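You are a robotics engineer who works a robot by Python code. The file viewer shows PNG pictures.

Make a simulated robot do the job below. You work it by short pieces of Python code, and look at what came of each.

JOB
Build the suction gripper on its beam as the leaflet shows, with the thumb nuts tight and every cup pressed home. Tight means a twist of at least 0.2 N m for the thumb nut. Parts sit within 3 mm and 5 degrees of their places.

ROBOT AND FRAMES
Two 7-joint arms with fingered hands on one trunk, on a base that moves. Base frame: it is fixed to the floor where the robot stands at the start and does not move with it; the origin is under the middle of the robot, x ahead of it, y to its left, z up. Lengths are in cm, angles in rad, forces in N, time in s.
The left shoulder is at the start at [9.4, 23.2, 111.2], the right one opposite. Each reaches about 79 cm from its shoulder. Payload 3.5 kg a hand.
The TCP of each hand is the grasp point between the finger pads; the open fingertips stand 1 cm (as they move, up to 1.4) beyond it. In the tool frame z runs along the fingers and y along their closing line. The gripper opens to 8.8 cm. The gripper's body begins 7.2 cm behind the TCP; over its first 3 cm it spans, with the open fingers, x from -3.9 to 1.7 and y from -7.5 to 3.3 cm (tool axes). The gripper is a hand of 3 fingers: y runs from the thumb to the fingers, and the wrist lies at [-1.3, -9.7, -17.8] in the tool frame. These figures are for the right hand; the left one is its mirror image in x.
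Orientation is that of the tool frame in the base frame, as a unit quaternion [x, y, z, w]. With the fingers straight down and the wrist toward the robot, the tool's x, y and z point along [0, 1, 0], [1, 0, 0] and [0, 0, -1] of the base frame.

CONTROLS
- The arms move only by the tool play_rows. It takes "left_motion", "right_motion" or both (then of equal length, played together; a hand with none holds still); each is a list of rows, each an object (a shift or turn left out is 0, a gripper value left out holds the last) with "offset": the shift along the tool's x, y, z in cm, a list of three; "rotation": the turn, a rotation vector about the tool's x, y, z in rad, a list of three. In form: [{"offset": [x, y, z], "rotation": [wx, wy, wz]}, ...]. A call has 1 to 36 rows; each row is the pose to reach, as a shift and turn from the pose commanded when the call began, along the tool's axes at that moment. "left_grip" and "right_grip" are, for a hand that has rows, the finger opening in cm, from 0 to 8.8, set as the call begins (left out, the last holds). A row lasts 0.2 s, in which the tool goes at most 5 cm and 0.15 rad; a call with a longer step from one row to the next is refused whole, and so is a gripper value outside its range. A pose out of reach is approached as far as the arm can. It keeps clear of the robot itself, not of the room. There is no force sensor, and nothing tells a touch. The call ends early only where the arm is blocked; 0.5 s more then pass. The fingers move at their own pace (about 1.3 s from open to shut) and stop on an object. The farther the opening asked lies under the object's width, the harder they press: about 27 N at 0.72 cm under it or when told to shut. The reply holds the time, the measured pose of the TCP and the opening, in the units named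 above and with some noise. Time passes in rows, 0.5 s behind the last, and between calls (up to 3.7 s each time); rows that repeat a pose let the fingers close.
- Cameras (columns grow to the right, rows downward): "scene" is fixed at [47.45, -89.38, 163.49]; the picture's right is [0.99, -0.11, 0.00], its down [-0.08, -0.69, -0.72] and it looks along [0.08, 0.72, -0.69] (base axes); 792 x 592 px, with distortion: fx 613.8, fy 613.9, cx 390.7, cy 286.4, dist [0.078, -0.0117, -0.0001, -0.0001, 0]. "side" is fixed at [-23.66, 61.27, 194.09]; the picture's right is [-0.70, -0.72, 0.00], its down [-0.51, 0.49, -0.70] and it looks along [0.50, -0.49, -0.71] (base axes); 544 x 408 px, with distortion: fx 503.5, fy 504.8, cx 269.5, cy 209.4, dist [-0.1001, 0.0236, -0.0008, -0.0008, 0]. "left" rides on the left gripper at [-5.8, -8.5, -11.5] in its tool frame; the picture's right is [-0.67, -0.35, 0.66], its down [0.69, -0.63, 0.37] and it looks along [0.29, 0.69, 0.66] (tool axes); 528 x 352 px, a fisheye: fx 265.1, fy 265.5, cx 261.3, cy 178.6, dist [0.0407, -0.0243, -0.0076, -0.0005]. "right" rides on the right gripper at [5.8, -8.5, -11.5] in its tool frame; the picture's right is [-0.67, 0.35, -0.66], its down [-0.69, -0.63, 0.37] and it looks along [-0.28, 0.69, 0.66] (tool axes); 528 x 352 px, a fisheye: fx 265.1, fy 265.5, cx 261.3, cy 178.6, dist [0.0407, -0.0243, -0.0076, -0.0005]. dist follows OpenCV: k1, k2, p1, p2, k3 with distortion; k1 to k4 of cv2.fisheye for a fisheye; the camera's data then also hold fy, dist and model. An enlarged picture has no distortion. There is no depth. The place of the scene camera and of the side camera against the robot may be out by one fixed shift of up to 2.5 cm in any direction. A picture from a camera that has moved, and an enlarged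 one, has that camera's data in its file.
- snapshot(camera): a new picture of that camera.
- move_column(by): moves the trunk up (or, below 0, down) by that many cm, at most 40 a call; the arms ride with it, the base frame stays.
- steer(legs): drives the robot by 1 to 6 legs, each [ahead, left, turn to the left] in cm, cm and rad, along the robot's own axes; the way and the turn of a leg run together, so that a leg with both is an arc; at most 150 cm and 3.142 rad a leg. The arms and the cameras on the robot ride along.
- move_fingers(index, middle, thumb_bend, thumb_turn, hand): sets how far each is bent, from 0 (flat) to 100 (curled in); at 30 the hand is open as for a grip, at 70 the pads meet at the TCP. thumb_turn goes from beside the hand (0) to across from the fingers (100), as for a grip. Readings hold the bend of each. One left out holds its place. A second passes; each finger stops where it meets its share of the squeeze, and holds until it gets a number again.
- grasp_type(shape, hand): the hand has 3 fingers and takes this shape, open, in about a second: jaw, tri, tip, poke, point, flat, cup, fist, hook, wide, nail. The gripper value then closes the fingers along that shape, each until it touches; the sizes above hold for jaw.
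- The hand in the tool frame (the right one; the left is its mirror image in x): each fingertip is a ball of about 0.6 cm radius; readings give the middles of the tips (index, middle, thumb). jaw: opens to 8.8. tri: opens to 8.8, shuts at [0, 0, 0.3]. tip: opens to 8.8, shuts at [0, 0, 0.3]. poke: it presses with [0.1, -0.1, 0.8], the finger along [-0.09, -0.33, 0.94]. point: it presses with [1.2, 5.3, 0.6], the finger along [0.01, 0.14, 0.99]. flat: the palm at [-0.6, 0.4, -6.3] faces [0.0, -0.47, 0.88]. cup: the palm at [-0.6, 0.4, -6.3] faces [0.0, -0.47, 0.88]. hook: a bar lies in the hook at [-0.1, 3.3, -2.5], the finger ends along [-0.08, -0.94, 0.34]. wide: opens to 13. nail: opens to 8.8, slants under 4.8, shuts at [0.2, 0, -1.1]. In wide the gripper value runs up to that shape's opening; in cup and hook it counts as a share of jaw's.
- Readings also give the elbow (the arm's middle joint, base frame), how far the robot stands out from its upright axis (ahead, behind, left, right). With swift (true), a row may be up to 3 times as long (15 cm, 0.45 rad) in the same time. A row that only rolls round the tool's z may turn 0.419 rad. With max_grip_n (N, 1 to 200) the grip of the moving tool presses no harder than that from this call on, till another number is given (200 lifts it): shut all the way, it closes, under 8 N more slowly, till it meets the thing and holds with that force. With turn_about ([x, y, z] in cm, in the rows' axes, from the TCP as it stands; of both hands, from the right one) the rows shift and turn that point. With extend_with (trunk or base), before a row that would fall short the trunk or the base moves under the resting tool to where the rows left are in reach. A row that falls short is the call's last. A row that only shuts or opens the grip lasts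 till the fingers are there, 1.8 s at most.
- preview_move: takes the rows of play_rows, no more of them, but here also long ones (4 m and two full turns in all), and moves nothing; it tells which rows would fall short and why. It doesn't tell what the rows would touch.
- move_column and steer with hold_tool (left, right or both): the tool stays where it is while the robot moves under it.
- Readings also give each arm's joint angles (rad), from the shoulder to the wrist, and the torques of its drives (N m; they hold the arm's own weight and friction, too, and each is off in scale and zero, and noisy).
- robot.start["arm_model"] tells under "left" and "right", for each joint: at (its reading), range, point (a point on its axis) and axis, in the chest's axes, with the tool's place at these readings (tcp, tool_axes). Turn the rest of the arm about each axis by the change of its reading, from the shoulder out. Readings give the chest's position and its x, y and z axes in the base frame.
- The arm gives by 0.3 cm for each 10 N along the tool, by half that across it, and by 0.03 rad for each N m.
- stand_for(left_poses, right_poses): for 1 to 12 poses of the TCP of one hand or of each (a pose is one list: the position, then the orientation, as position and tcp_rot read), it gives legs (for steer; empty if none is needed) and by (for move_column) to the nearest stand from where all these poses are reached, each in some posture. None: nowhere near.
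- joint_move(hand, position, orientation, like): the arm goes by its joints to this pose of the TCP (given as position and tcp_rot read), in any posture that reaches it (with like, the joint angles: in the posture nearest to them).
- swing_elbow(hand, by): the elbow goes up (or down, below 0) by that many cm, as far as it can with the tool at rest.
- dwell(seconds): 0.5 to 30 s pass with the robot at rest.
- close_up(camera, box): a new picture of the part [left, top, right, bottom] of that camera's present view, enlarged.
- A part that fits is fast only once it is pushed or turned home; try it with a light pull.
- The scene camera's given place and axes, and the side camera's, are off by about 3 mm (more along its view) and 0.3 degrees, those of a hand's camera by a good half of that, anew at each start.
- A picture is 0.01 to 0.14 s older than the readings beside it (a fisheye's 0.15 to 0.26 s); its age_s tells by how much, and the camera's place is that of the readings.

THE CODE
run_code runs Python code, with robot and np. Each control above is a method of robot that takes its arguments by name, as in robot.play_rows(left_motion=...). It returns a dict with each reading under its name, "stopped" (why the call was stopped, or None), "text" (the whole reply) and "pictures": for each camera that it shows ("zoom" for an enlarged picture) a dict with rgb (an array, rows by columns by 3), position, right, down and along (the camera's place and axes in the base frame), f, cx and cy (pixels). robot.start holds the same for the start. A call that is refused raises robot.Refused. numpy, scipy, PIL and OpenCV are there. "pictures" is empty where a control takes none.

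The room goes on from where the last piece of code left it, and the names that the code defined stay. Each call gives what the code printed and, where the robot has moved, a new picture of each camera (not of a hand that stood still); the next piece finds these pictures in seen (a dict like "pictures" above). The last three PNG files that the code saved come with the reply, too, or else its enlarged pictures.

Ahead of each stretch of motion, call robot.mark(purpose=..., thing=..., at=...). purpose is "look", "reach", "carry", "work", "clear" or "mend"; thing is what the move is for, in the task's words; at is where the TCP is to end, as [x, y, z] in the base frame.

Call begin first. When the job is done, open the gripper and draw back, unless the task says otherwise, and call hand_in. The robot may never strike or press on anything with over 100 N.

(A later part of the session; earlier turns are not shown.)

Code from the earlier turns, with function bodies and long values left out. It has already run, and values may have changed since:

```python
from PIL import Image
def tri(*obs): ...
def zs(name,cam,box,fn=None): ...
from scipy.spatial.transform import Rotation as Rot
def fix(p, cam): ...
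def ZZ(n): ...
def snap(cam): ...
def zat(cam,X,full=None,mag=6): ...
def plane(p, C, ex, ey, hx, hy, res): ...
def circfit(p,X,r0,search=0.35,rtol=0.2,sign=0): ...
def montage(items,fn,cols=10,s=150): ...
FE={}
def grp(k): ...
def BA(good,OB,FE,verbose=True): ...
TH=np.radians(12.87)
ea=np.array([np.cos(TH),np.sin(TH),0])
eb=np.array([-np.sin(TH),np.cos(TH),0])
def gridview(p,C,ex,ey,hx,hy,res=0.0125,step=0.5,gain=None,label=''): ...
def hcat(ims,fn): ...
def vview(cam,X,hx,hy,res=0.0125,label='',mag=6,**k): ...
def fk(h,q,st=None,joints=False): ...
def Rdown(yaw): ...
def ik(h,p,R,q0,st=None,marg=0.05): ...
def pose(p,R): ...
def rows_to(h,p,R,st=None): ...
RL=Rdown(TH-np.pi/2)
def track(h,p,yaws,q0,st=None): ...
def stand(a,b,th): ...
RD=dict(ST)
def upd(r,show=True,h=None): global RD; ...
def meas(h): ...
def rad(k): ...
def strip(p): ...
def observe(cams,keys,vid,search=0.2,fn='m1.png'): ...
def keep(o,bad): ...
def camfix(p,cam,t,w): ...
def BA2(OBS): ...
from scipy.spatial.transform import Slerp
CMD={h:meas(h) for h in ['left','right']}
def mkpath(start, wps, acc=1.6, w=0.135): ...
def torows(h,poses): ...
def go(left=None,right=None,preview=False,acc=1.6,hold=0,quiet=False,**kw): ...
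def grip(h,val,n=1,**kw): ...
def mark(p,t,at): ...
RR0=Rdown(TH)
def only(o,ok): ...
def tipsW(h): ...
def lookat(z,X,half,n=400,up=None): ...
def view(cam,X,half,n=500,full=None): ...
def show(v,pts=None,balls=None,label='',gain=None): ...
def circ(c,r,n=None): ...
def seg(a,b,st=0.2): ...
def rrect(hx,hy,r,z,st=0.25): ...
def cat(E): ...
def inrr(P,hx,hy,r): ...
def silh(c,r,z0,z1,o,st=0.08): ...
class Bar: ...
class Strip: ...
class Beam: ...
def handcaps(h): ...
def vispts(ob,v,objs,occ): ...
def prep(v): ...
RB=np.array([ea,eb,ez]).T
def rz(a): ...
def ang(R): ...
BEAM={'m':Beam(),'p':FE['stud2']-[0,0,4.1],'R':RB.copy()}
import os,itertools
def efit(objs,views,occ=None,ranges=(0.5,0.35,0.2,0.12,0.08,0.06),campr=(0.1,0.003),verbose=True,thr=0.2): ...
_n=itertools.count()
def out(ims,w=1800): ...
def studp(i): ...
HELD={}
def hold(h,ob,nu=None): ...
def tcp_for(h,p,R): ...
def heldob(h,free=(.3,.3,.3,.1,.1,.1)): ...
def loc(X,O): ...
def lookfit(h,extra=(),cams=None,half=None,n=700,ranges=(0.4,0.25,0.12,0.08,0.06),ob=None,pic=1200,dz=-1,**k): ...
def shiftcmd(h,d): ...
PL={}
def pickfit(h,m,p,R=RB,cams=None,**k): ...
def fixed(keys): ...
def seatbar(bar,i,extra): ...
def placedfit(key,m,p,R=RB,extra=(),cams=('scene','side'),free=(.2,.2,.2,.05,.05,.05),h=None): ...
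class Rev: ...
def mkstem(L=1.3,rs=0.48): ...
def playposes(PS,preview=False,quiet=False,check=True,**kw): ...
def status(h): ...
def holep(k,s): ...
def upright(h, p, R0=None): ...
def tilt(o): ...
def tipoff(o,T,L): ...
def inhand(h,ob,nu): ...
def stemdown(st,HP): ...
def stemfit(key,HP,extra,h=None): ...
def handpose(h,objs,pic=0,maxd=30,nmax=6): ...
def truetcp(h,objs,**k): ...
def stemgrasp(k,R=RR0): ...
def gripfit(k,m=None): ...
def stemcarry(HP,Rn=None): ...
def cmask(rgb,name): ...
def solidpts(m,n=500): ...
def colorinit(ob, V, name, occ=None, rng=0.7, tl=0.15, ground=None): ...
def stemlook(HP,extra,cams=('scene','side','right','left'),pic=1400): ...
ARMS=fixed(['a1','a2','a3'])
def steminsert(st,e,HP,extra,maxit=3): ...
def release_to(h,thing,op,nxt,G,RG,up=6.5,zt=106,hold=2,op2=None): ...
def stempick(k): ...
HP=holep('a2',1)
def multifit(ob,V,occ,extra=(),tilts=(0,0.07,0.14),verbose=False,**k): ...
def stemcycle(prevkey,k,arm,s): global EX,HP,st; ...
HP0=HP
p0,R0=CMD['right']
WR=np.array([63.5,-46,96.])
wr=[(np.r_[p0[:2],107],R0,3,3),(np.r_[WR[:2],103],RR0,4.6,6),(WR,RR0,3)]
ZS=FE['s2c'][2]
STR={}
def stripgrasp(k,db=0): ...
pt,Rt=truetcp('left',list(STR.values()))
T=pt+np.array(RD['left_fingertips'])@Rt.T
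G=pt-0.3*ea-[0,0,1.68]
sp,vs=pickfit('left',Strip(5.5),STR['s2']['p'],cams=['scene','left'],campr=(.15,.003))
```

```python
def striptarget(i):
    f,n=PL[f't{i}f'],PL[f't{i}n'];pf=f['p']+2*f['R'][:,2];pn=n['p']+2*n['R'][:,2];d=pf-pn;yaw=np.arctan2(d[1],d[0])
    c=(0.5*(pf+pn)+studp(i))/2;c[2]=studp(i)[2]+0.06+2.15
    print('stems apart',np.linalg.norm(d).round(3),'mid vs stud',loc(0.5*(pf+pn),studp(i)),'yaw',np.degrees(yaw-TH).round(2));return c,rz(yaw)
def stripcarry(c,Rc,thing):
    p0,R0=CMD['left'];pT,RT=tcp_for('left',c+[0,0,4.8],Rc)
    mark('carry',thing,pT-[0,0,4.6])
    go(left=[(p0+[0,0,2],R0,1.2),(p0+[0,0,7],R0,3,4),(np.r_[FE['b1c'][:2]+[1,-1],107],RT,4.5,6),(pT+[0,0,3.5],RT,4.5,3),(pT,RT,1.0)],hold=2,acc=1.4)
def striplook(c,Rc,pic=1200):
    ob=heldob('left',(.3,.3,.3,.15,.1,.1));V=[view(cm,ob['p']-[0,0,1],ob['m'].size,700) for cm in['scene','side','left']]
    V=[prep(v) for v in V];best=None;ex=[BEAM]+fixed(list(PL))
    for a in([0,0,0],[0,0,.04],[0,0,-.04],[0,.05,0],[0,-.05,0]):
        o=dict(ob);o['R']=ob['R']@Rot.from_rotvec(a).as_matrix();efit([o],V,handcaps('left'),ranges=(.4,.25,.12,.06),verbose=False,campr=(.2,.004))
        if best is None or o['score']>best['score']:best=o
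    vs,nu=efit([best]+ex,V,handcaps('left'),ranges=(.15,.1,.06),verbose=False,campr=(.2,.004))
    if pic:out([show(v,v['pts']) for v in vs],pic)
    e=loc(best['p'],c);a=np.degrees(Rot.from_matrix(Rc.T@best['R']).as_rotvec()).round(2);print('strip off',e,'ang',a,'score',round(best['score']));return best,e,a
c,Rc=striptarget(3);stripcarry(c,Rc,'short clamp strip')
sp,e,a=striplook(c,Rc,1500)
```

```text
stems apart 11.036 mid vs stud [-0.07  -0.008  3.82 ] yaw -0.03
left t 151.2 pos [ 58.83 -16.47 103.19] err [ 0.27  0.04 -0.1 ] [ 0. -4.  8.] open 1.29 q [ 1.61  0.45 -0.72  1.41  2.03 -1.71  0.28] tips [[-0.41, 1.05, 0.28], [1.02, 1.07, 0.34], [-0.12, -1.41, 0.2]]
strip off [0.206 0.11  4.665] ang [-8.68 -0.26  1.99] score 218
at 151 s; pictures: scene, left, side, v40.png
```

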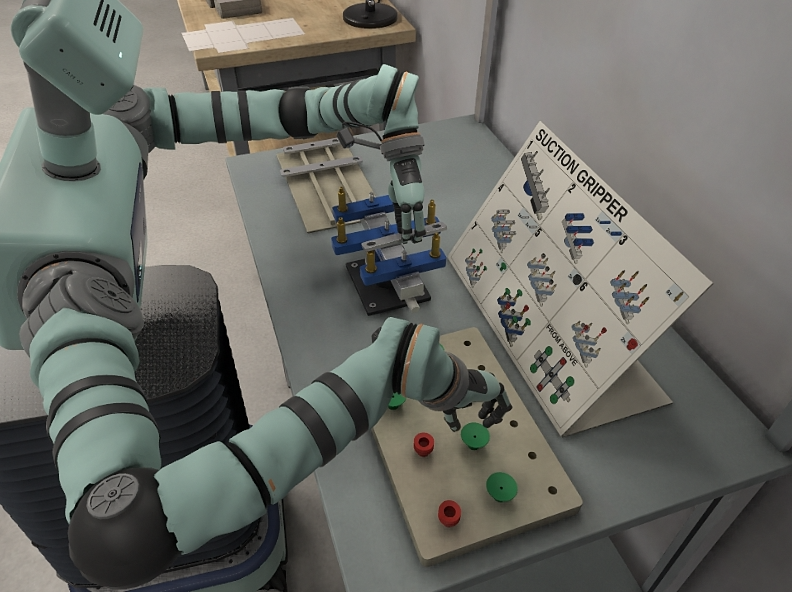

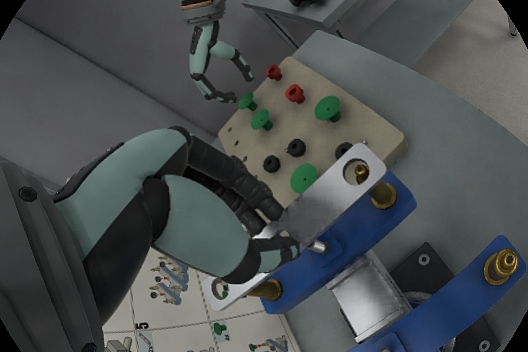

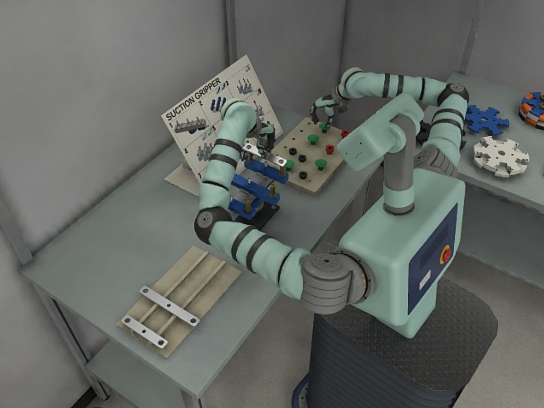

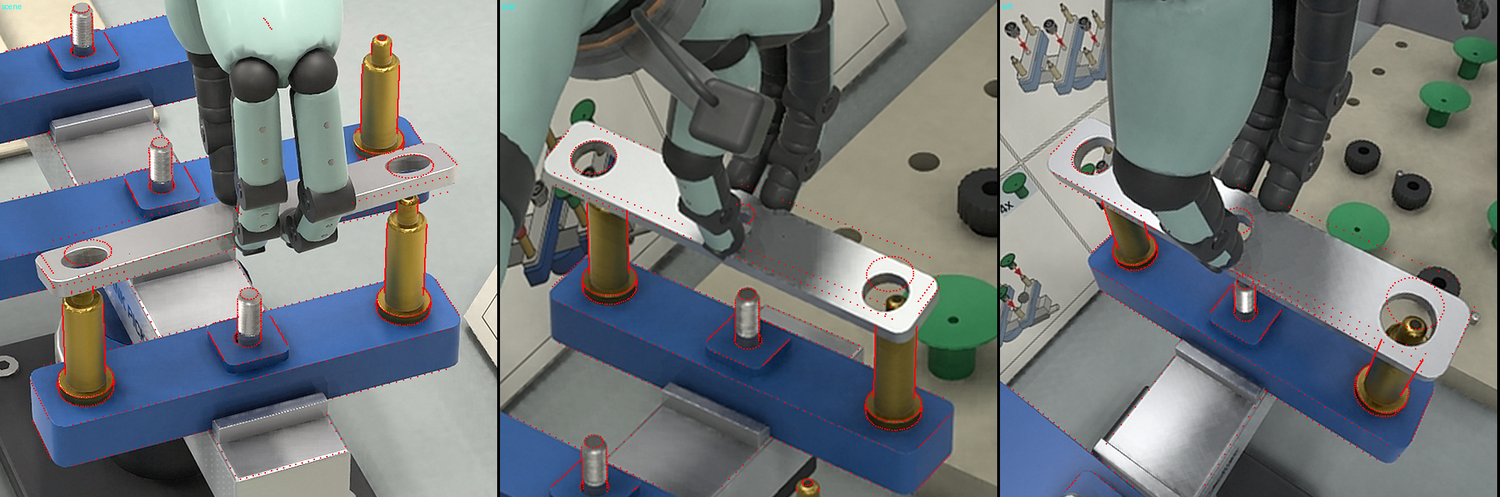

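```python
def striplook(c,Rc,pic=1200,rolls=(0,),yaws=(0,.04,-.04),dzs=(0,)):
    ob=heldob('left',(.3,.3,.3,.15,.1,.1));V=[view(cm,ob['p']-[0,0,1],ob['m'].size,700) for cm in['scene','side','left']]
    V=[prep(v) for v in V];best=None;ex=[BEAM]+fixed(list(PL));cc=ob['m'].c
    for r_,y_,dz in itertools.product(rolls,yaws,dzs):
        o=dict(ob);o['R']=rz(y_)@ob['R']@Rot.from_rotvec([r_,0,0]).as_matrix();o['p']=ob['p']+ob['R']@cc-o['R']@cc+[0,0,dz]
        efit([o],V,handcaps('left'),ranges=(.4,.25,.12,.06),verbose=False,campr=(.15,.003))
        if best is None or o['score']>best['score']:best=o
    vs,nu=efit([best]+ex,V,handcaps('left'),ranges=(.15,.1,.06),verbose=False,campr=(.2,.004))
    if pic:out([show(v,v['pts']) for v in vs],pic)
    e=loc(best['p'],c);a=np.degrees(Rot.from_matrix(Rc.T@best['R']).as_rotvec()).round(2);print('strip off',e,'ang',a,'score',round(best['score']))
    p,R=meas('left');n=nu['left'];T=p+n[:3]+np.array(RD['left_fingertips'])@R.T;print('tips in strip',((T-best['p'])@best['R']).round(2).tolist())
    return best,e,a
sp,e,a=striplook(c,Rc,2100,rolls=(-.15,-.3,-.45),yaws=(0,-.05),dzs=(0,-.25))
```

```text
strip off [0.173 0.261 4.457] ang [-15.68  -2.86   0.35] score 612
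tips in strip [[-0.42, -1.56, 0.19], [1.0, -1.57, 0.04], [-0.09, 0.8, 0.87]]
at 151 s; pictures: none, as the robot has not moved
```

```python
import glob
print(sorted(glob.glob('v4*.png')))
fn=f'v{next(_n)-1}.png';I=Image.open(fn);print(fn,I.size);I.resize((1800,int(I.size[1]*1800/I.size[0]))).save(f'v{next(_n)}.png')
print(RD['left_bend'])
```

```text
['v4.png', 'v40.png', 'v41.png']
v41.png (2100, 696)
[67.0, 66.0, 62.0, 100.0]
at 151 s; pictures: v43.png
```

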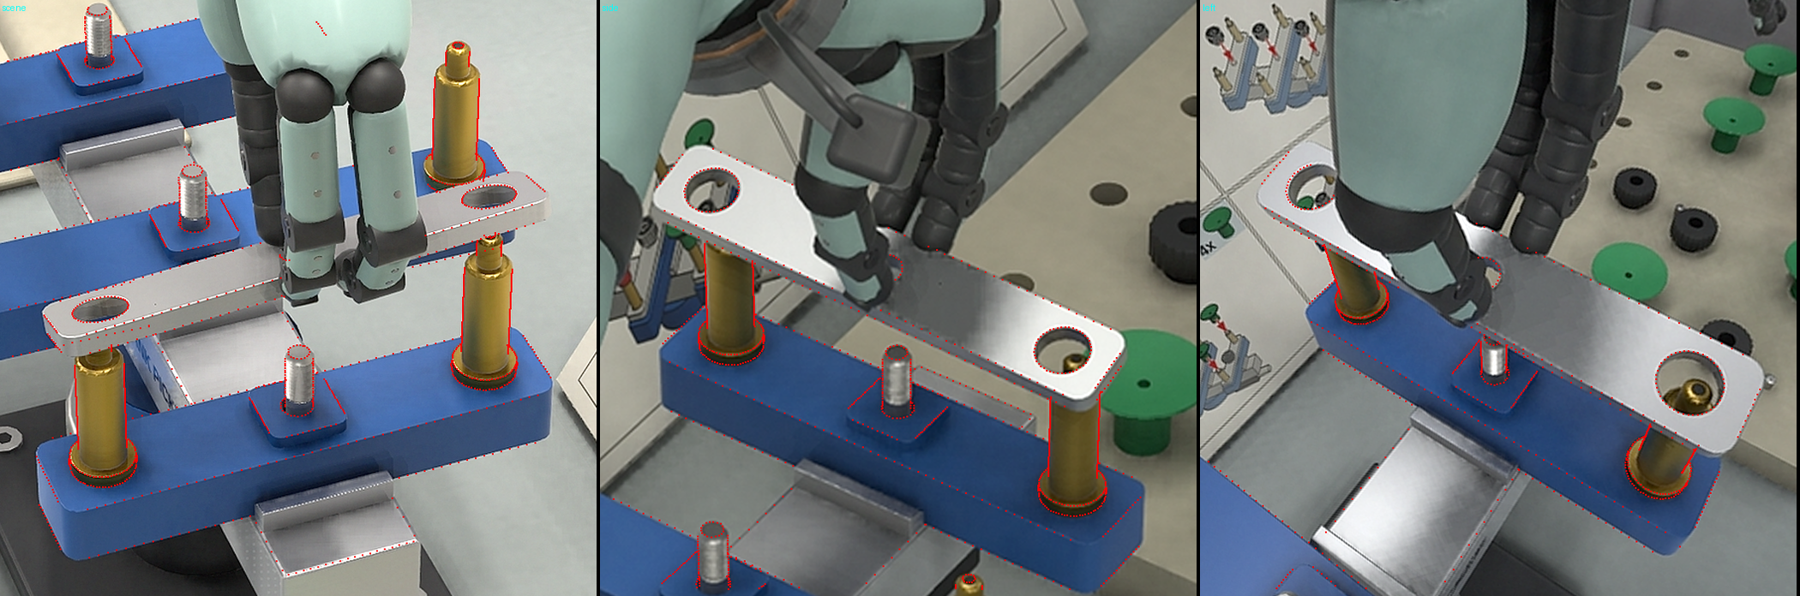

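```python
def stripto(sp,c,Rc,z,v=0.5,hold_=2,n=None):
    hold('left',sp);m,pl,Rl=HELD['left'];cc=m.c
    c0=sp['p']+sp['R']@cc;c1=c+[0,0,z]+Rc@cc;sl=Slerp([0,1],Rot.from_matrix([sp['R'],Rc]));an=Rot.from_matrix(sp['R'].T@Rc).magnitude()
    n=n or int(max(2,np.ceil(1.3*np.linalg.norm(c1-c0)/v),np.ceil(an/0.05)));ps=[]
    for i in range(1,n+1):
        t=i/n;s=t*t*(3-2*t);f=min(1,1.0*s if np.abs(c1-c0)[2]<1 else 3*t);R=sl(f).as_matrix();C=c0+(c1-c0)*[f,f,s]
        ps.append(tcp_for('left',C-R@cc,R))
    playposes({'left':ps+[ps[-1]]*hold_})
stripto(sp,c,Rc,3.75)
sp,e,a=striplook(c,Rc,1400,rolls=(0,-.1),yaws=(0,))
```

```text
left t 152.9 pos [ 58.78 -16.97 102.42] err [ 0.24  0.04 -0.02] [-2. -7. 10.] open 1.28 q [ 1.78  0.35 -0.87  1.16  2.19 -1.92  0.36] tips [[-0.41, 1.05, 0.28], [1.02, 1.07, 0.34], [-0.08, -1.41, 0.22]]
strip off [-0.031 -0.004  3.745] ang [ 0.11  0.49 -1.34] score 580
tips in strip [[-0.35, -1.5, 0.25], [1.07, -1.47, 0.12], [-0.04, 0.87, 0.9]]
at 153 s; pictures: scene, left, side, v44.png
```

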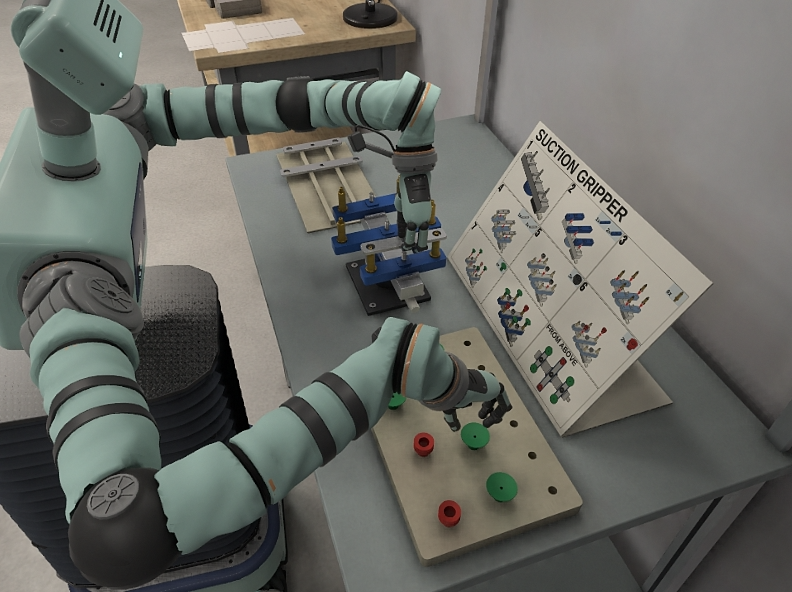

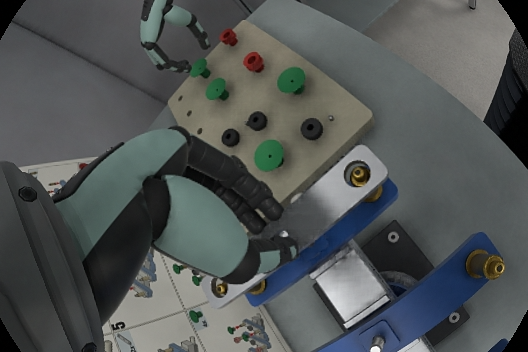

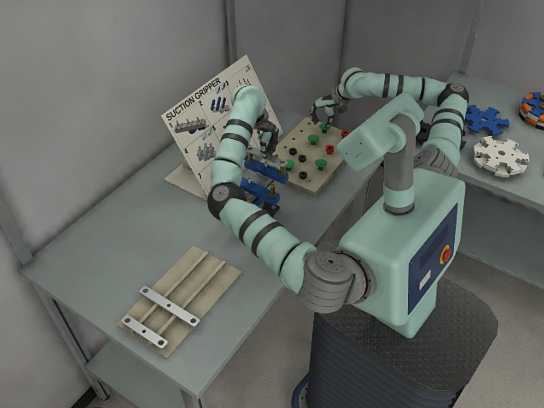

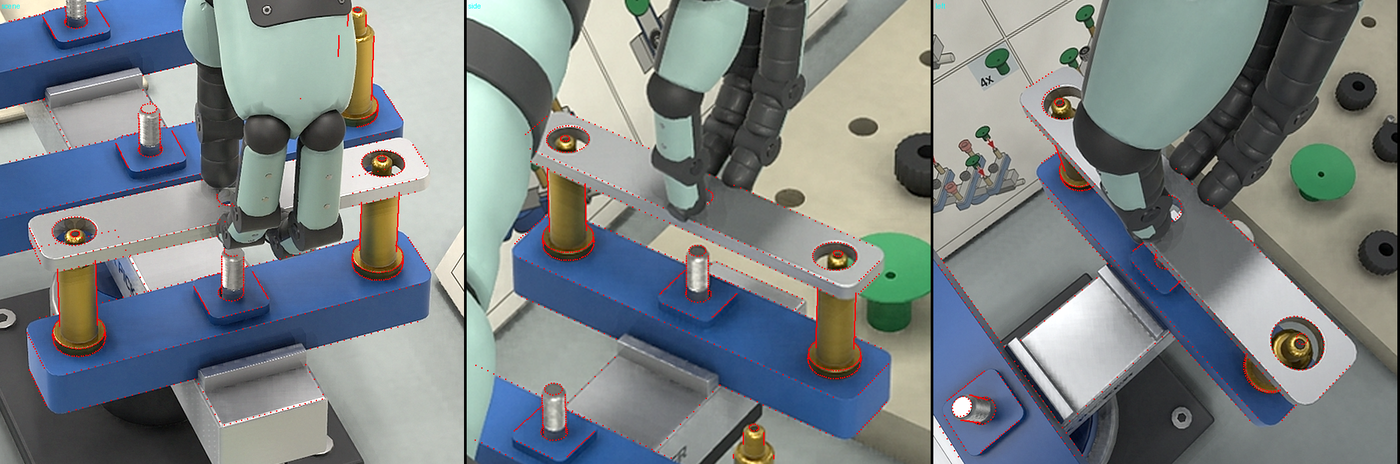

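```python
stripto(sp,c,Rc,2.3,v=0.4,hold_=1)
sp,e,a=striplook(c,Rc,0,rolls=(0,),yaws=(0,))
assert abs(e[2]-2.3)<0.25 and np.abs(a).max()<3 and np.hypot(*e[:2])<0.15
stripto(sp,c,Rc,0.9,v=0.5,hold_=0)
sp,e,a=striplook(c,Rc,1200,rolls=(0,),yaws=(0,))
```

```text
left t 154.2 pos [ 58.81 -17.13 101.09] err [ 0.24 -0.13  0.1 ] [ 5. -6.  5.] open 1.2 q [ 1.76  0.35 -0.88  1.18  2.15 -1.9   0.37] tips [[-0.3, 1.09, 0.31], [0.98, 1.14, 0.3], [-0.04, -1.34, 0.14]]
strip off [ 0.107 -0.074  2.283] ang [ 1.27 -1.19 -1.09] score 401
tips in strip [[-0.32, -1.62, 0.33], [0.96, -1.62, 0.24], [-0.09, 0.72, 1.05]]
left t 155.3 pos [ 58.77 -16.94  99.63] err [ 0.29 -0.01  0.  ] [-1. -9.  4.] open 1.29 q [ 1.71  0.36 -0.87  1.22  2.12 -1.86  0.37] tips [[-0.48, 1.01, 0.28], [0.92, 1.25, 0.32], [-0.04, -1.34, 0.14]]
strip off [0.006 0.042 0.908] ang [-1.1   2.54 -1.73] score 429
tips in strip [[-0.37, -1.59, 0.27], [1.04, -1.72, 0.15], [-0.07, 0.68, 0.97]]
at 155 s; pictures: scene, left, side, v45.png
```

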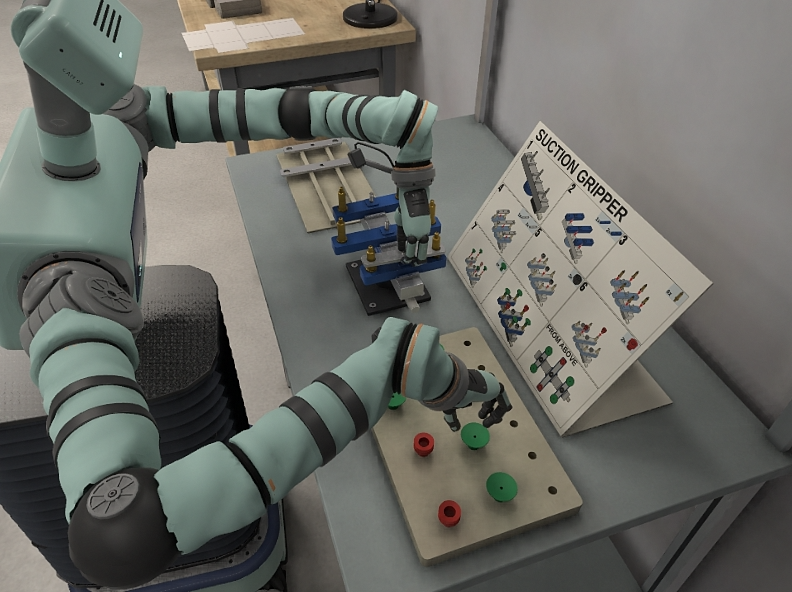

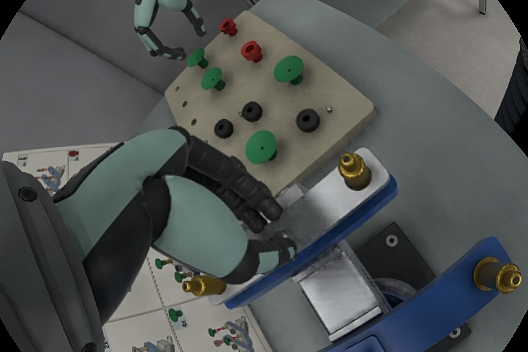

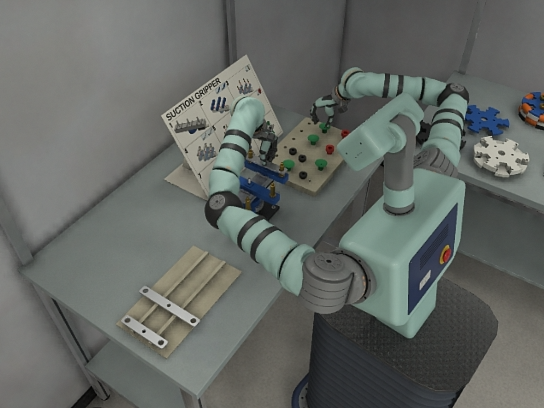

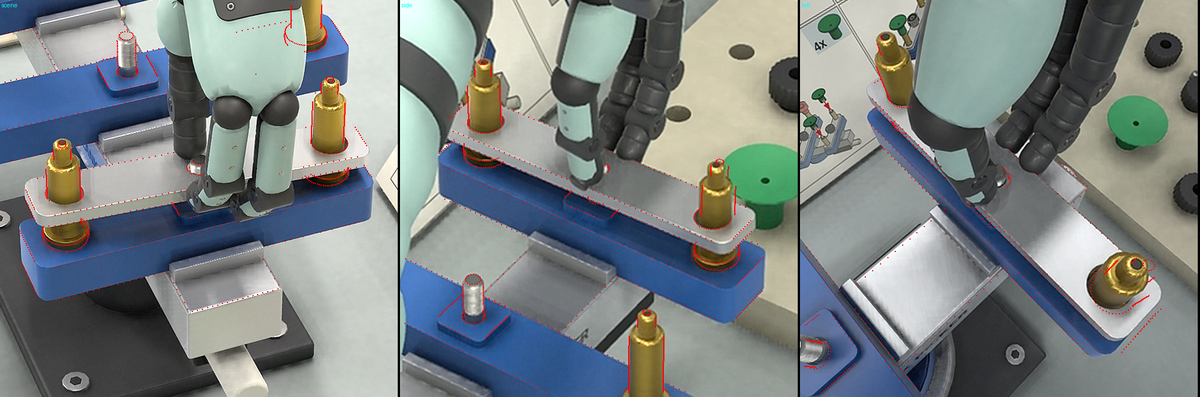

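```python
RS=RL@Rot.from_rotvec([-0.03,0,0]).as_matrix()
print('thumb vs finger height',(RS@np.array([0,-1.8,0.19]))[2],(RS@np.array([0,1.35,0.29]))[2])
def stripreach(k,thing,prev):
    p0,R0=CMD['left'];mark('clear',prev,p0);grip('left',3.6,quiet=True)
    G=STR[k]['p']+[0,0,0.14+0.245]-0.1*eb-0.1*ea
    mark('reach',thing,G)
    go(left=[(np.r_[p0[:2],107.5],R0,3,3),(np.r_[FE['b1c'][:2]+[1,-1],106],RS,4.6,6),(G+[0,0,6],RS,4,3),(G+[0,0,1.2],RS,1.2)],hold=2,acc=1.4)
    pt,Rt=truetcp('left',[STR[q] for q in STR]);T=pt+np.array(RD['left_fingertips'])@Rt.T
    print('true-cmd',pt-CMD['left'][0],[loc(t,STR[k]['p']) for t in T]);CMD['left']=(pt,CMD['left'][1]);return G
STR.pop('s2');c3,Rc3=c,Rc
G=stripreach('s1','long clamp strip','short clamp strip')
o,vs=placedfit('p3',Strip(5.5),c3,Rc3,extra=[dict(x,noedge=1) for x in fixed(list(PL))]);print(loc(o['p'],c3),ang(o['R']))
out([show(v,v['pts']) for v in vs],1200)
```

```text
thumb vs finger height -0.2439064067767998 -0.24937558451383723
left t 161.8 pos [46.09 29.32 88.5 ] err [ 0.19 -0.1  -0.08] [-1. -7.  8.] open 3.7 q [ 0.4   1.19  0.11  1.66  2.5  -2.   -0.5 ] tips [[-0.58, 2.26, 0.25], [0.86, 2.44, 0.34], [-0.01, -2.47, 0.2]]
true-cmd [0.07  0.071 0.045] [array([-0.567, -2.32 ,  1.446]), array([ 0.876, -2.484,  1.369]), array([-0.056,  2.416,  1.354])]
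scene/Strip:246/251 scene/Beam:105/164 side/Strip:200/251 side/Beam:85/145
[-0.033  0.032  0.027] [ 0.57 -0.13 -0.42]
at 162 s; pictures: scene, left, side, v46.png
```

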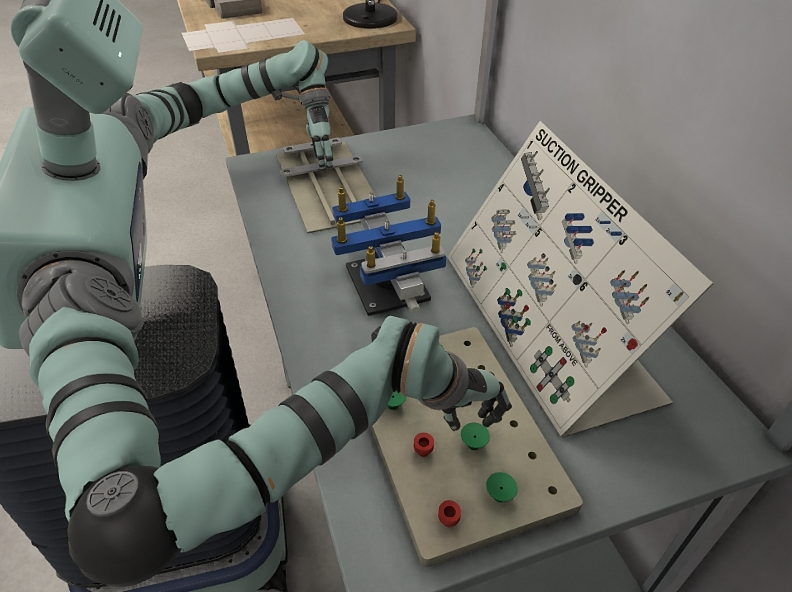

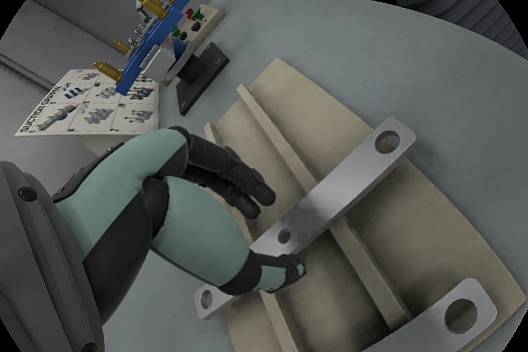

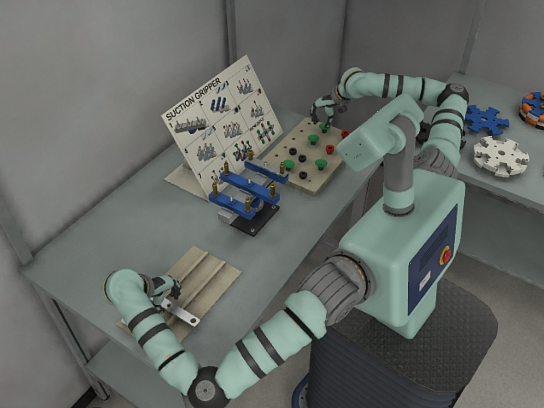

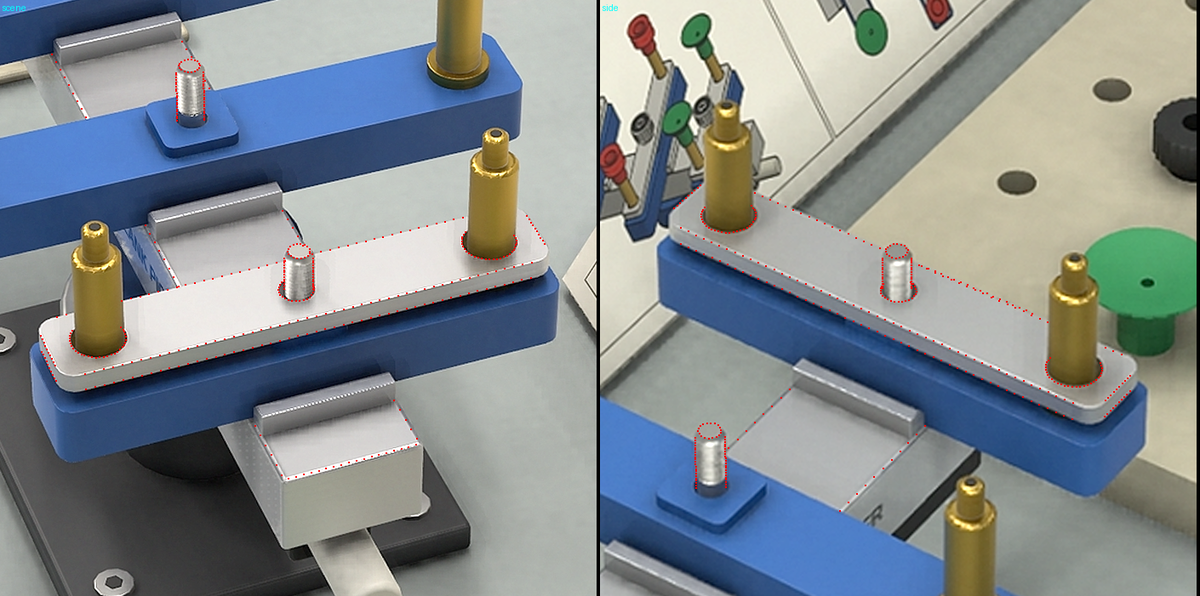

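```python
def strippick(k,G,L,thing,at):
    go(left=[(G,RS,0.7)],quiet=True)
    grip('left',0,max_grip_n=11)
    sp,vs=pickfit('left',Strip(L),STR[k]['p'],cams=['scene','side','left'],campr=(.15,.003));STR.pop(k)
    p0,R0=CMD['left'];mark('carry',thing,at)
    go(left=[(p0+[0,0,2],R0,1.0)],hold=1)
    return striplook(sp['p']+[0,0,2],RB,1200,rolls=(0,-.2),yaws=(0,))
for q in ['t2f','t2n']:stemfit(q,PL[q]['p'],ARMS)
c,Rc=striptarget(2)
sp,e,a=strippick('s1',G,8,'long clamp strip',c+[0,0,.5])
```

```text
scene/Rev:244/251 scene/Bar:8/8 scene/Bar:68/69 side/Rev:232/252 side/Bar:55/67
t2f [-0.001 -0.002  0.001] [-0.15 -0.23]
scene/Rev:244/251 scene/Bar:76/99 scene/Bar:89/90 side/Rev:234/252 side/Beam:9/11 side/Bar:93/97 side/Bar:43/65
t2n [0.    0.003 0.   ] [ 0.14 -0.22]
stems apart 15.964 mid vs stud [ 0.048 -0.026  3.811] yaw -1.3
left t 164.1 pos [45.9  29.23 87.18] err [ 0.   -0.19 -0.2 ] [-1. -7. 10.] open 2.22 q [ 0.38  1.15  0.12  1.67  2.47 -2.   -0.5 ] tips [[-0.52, 1.63, 0.3], [0.94, 1.58, 0.33], [0.05, -1.73, 0.15]]
scene/Strip:215/288 side/Strip:200/293 left/Strip:249/259
  cam left nuis [-0.1   -0.054  0.108] [2.3 0.7 3. ]
picked [45.996 29.395 86.975] [ 0.11 -0.02  0.34] in hand [0.092 0.03  0.405]
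left t 165.2 pos [45.88 29.28 89.38] err [-0.02 -0.14  0.  ] [-1. -7. 10.] open 2.09 q [ 0.4   1.2   0.12  1.68  2.52 -2.01 -0.47] tips [[-0.43, 1.55, 0.28], [0.94, 1.58, 0.33], [0.05, -1.73, 0.15]]
strip off [0.004 0.009 0.018] ang [0.94 1.61 1.2 ] score 591
tips in strip [[-0.64, -1.57, 0.15], [0.73, -1.62, 0.15], [-0.13, 1.7, 0.14]]
at 165 s; pictures: scene, left, side, v47.png
```

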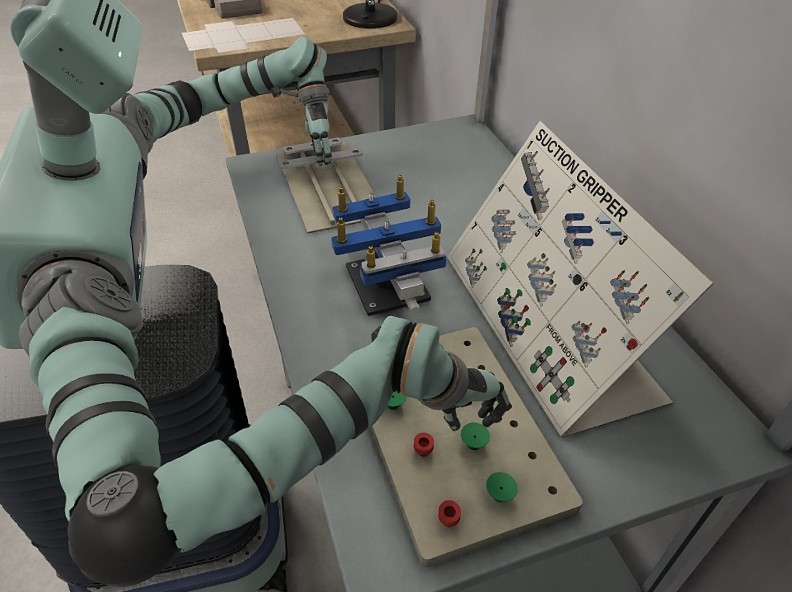

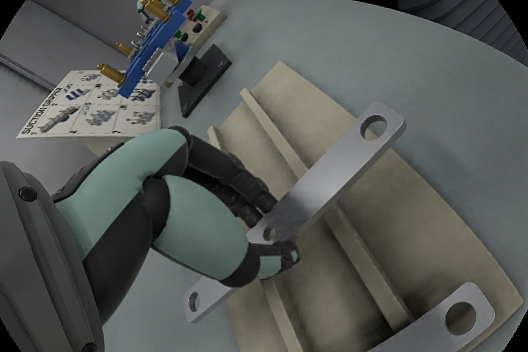

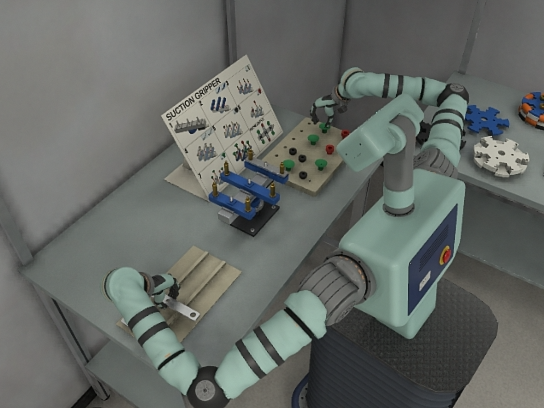

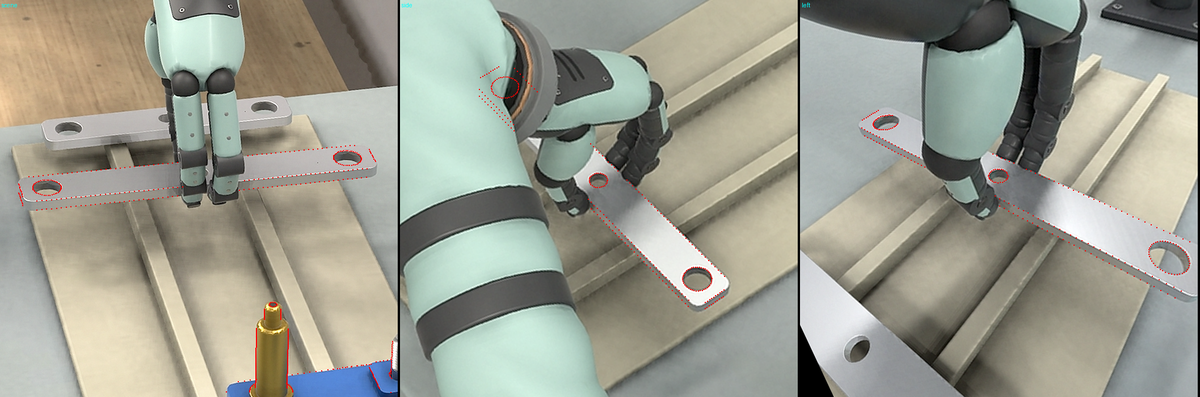

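```python
def stripcarry(sp,c,Rc):
    hold('left',sp);p0,R0=CMD['left'];pT,RT=tcp_for('left',c+[0,0,5.0],Rc)
    go(left=[(p0+[0,0,5],R0,3,4),(np.r_[FE['b1c'][:2]+[1,-1],107],RT,4.3,6),(pT+[0,0,3.3],RT,4.3,3),(pT,RT,1.0)],hold=2,acc=1.2)
stripcarry(sp,c,Rc)
sp,e,a=striplook(c,Rc,1400,rolls=(0,-.2))
```

```text
left t 169.7 pos [ 56.86  -8.22 103.37] err [ 0.28 -0.17  0.06] [-0. -8. 10.] open 2.01 q [ 1.45  0.66 -0.6   1.66  2.12 -1.77  0.26] tips [[-0.43, 1.4, 0.29], [1.06, 1.43, 0.28], [0.05, -1.73, 0.15]]
strip off [0.201 0.161 5.061] ang [-1.45  0.44 -0.04] score 537
tips in strip [[-0.55, -1.73, 0.06], [0.94, -1.78, 0.13], [-0.04, 1.4, 0.15]]
at 170 s; pictures: scene, left, side, v48.png
```

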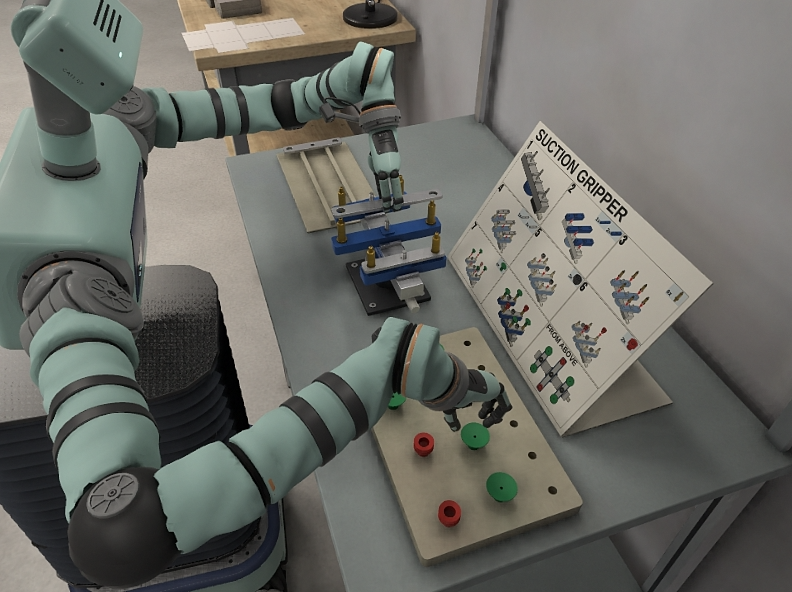

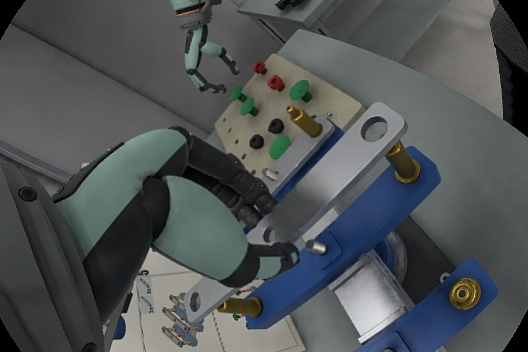

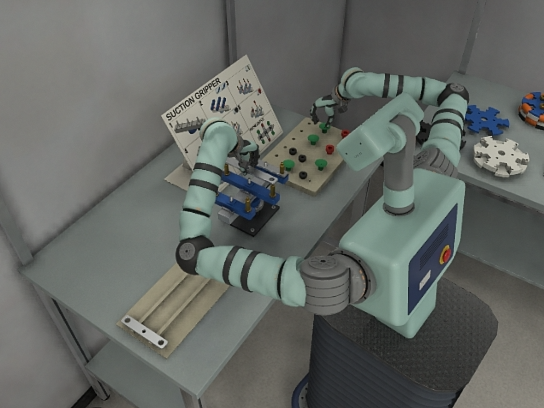

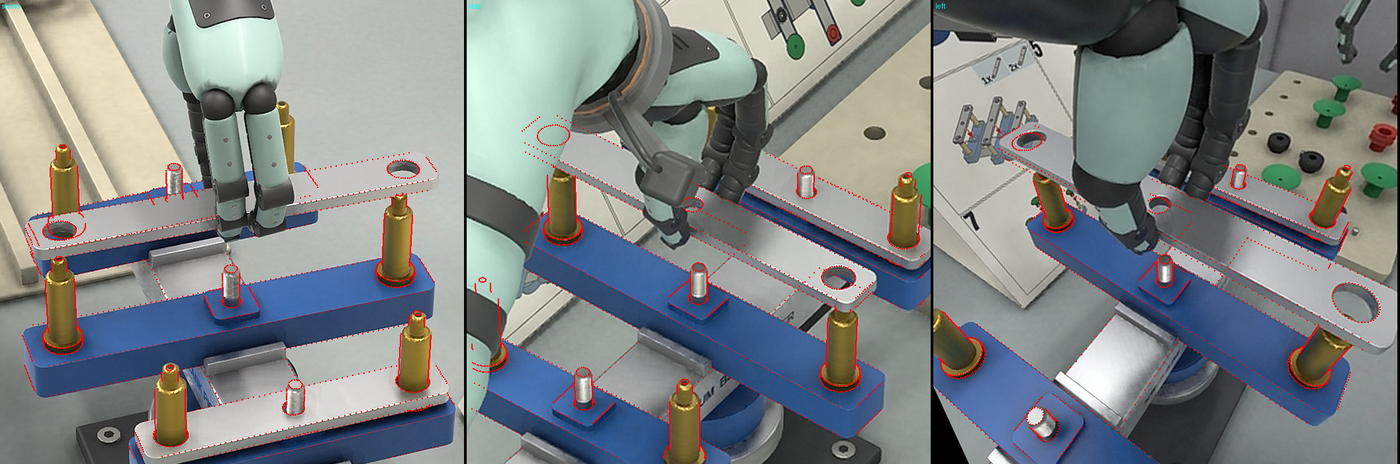

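```python
def stripseat(sp,c,Rc):
    stripto(sp,c,Rc,3.75,v=0.5)
    sp,e,a=striplook(c,Rc,0,yaws=(0,))
    assert abs(e[2]-3.75)<0.25 and np.abs(a).max()<3 and np.hypot(*e[:2])<0.2
    stripto(sp,c,Rc,2.3,v=0.4,hold_=1)
    sp,e,a=striplook(c,Rc,0,yaws=(0,))
    assert abs(e[2]-2.3)<0.25 and np.abs(a).max()<3.5 and np.hypot(*e[:2])<0.17
    stripto(sp,c,Rc,0.45,v=0.5,hold_=0)
    return striplook(c,Rc,1200,yaws=(0,))
sp,e,a=stripseat(sp,c,Rc)
```

```text
left t 171.1 pos [ 56.63  -8.39 101.99] err [ 0.21 -0.13 -0.01] [-2. -5.  8.] open 1.97 q [ 1.44  0.65 -0.63  1.67  2.09 -1.76  0.26] tips [[-0.6, 1.34, 0.37], [1.06, 1.43, 0.28], [0.05, -1.73, 0.15]]
strip off [ 0.005 -0.105  3.69 ] ang [ 0.55 -0.4  -1.33] score 577
tips in strip [[-0.82, -1.46, 0.01], [0.83, -1.53, 0.16], [-0.21, 1.62, 0.15]]
left t 172.4 pos [ 56.57  -8.29 100.65] err [ 0.17 -0.12  0.04] [ 2. -6.  2.] open 1.95 q [ 1.4   0.65 -0.63  1.7   2.05 -1.74  0.26] tips [[-0.6, 1.34, 0.37], [1.06, 1.43, 0.28], [0.05, -1.73, 0.15]]
strip off [-0.025  0.003  2.285] ang [ 0.24 -0.21 -0.28] score 549
tips in strip [[-0.82, -1.45, 0.13], [0.83, -1.52, 0.27], [-0.21, 1.63, 0.26]]
left t 173.7 pos [56.45 -8.52 98.7 ] err [ 0.03 -0.36 -0.07] [-2. -8.  5.] open 1.95 q [ 1.35  0.65 -0.63  1.71  2.01 -1.71  0.24] tips [[-0.6, 1.34, 0.37], [1.06, 1.43, 0.28], [0.05, -1.73, 0.15]]
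strip off [-0.028 -0.024  0.434] ang [-0.08  0.02  0.02] score 470
tips in strip [[-1.05, -1.76, 0.0], [0.6, -1.83, 0.15], [-0.45, 1.32, 0.13]]
at 174 s; pictures: scene, left, side, v49.png
```

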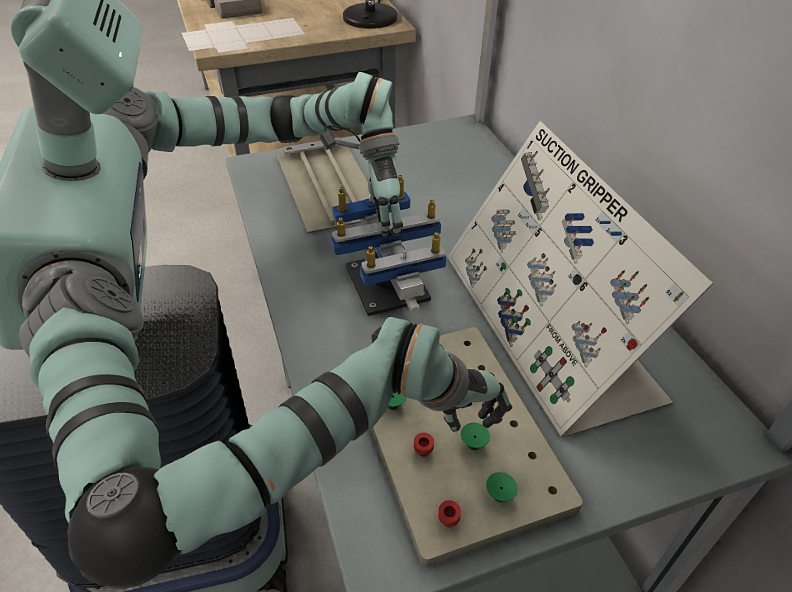

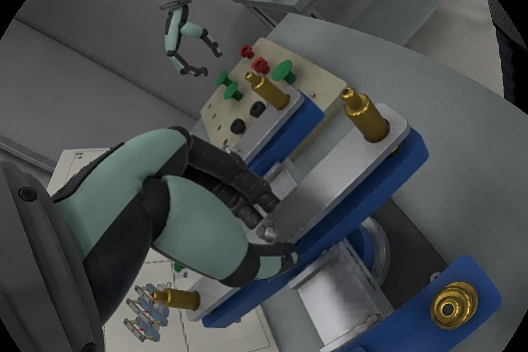

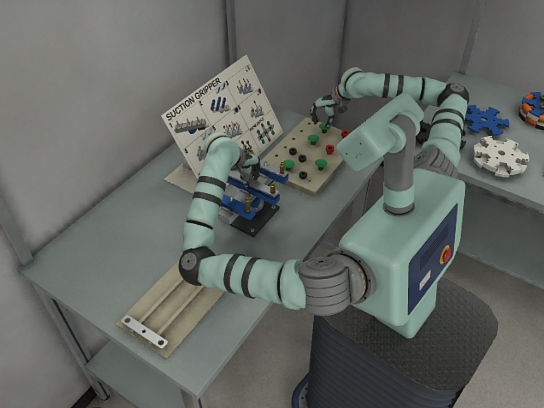

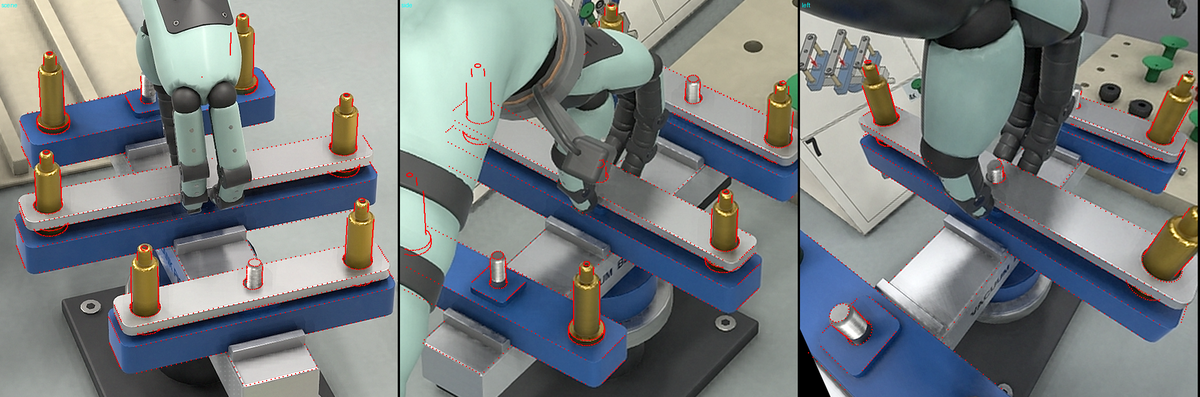

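```python
c2,Rc2=c,Rc
G=stripreach('s3','short clamp strip','long clamp strip')
NE=lambda:[dict(x,noedge=1) for x in fixed(list(PL))]
o,vs=placedfit('p2',Strip(8),c2,Rc2,extra=NE());print(loc(o['p'],c2),ang(o['R']))
assert loc(o['p'],c2)[2]<0.12
for q in ['t1f','t1n']:stemfit(q,PL[q]['p'],ARMS)
c,Rc=striptarget(1)
sp,e,a=strippick('s3',G,5.5,'short clamp strip',c+[0,0,.5])
assert abs(e[2])<0.3 and np.abs(a).max()<5
stripcarry(sp,c-0.15*ea-0.1*eb,Rc)
sp,e,a=striplook(c,Rc,1200,rolls=(0,-.2))
```

```text
left t 180.4 pos [43.83 38.08 88.44] err [-0.18 -0.12 -0.14] [ 1. -7. -2.] open 3.46 q [ 0.36  1.26  0.17  1.4   2.65 -2.18 -0.66] tips [[-0.62, 2.3, 0.36], [1.01, 2.36, 0.37], [0.04, -2.5, 0.34]]
true-cmd [-0.161 -0.021 -0.184] [array([-0.877, -2.395,  1.105]), array([ 0.753, -2.453,  1.107]), array([-0.222,  2.405,  0.989])]
scene/Strip:297/310 scene/Beam:122/208 side/Strip:248/312 side/Beam:135/232
[-0.036  0.005  0.035] [ 0.59 -0.08 -1.18]
scene/Rev:245/251 scene/Bar:78/78 side/Rev:238/252 side/Beam:19/29 side/Bar:88/102 side/Bar:20/39
t1f [ 0.006  0.01  -0.006] [-0.04 -0.19]
scene/Rev:236/251 scene/Beam:11/13 scene/Bar:92/97 side/Rev:230/252 side/Beam:28/42 side/Bar:118/132 side/Bar:32/33
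t1n [ 0.005  0.012 -0.014] [-0.04 -0.24]
stems apart 10.93 mid vs stud [ 0.014 -0.007  3.808] yaw 0.49
left t 182.5 pos [44.1  38.05 87.37] err [ 0.09 -0.15 -0.01] [-3. -7.  2.] open 2.07 q [ 0.36  1.24  0.16  1.38  2.62 -2.17 -0.68] tips [[-0.47, 1.56, 0.28], [0.85, 1.59, 0.3], [-0.03, -1.61, 0.2]]
scene/Strip:192/234 side/Strip:155/184 left/Strip:175/185
  cam left nuis [ 0.07  -0.004  0.002] [ 2.6 -3.1 -2.7]
picked [44.15  38.102 87.01 ] [0.97 0.04 0.09] in hand [0.115 0.115 0.368]
left t 183.5 pos [43.96 37.94 89.44] err [-0.05 -0.26  0.06] [-1. -7.  2.] open 2.03 q [ 0.37  1.28  0.16  1.4   2.67 -2.17 -0.65] tips [[-0.54, 1.53, 0.28], [0.85, 1.59, 0.3], [-0.03, -1.61, 0.2]]
strip off [-0.038 -0.084 -0.06 ] ang [0.83 0.06 0.29] score 516
tips in strip [[-0.67, -1.47, 0.31], [0.72, -1.54, 0.31], [-0.15, 1.66, 0.25]]
left t 187.7 pos [ 54.87   0.23 103.47] err [ 0.33 -0.03  0.12] [  1. -10.   5.] open 2.03 q [ 1.34  0.9  -0.52  1.78  2.28 -1.78  0.23] tips [[-0.54, 1.53, 0.28], [0.85, 1.59, 0.3], [-0.03, -1.61, 0.2]]
strip off [0.115 0.161 5.041] ang [-0.53  0.19  0.2 ] score 415
tips in strip [[-0.7, -1.71, 0.29], [0.69, -1.78, 0.3], [-0.17, 1.43, 0.27]]
at 188 s; pictures: scene, left, side, v50.png, v51.png
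```

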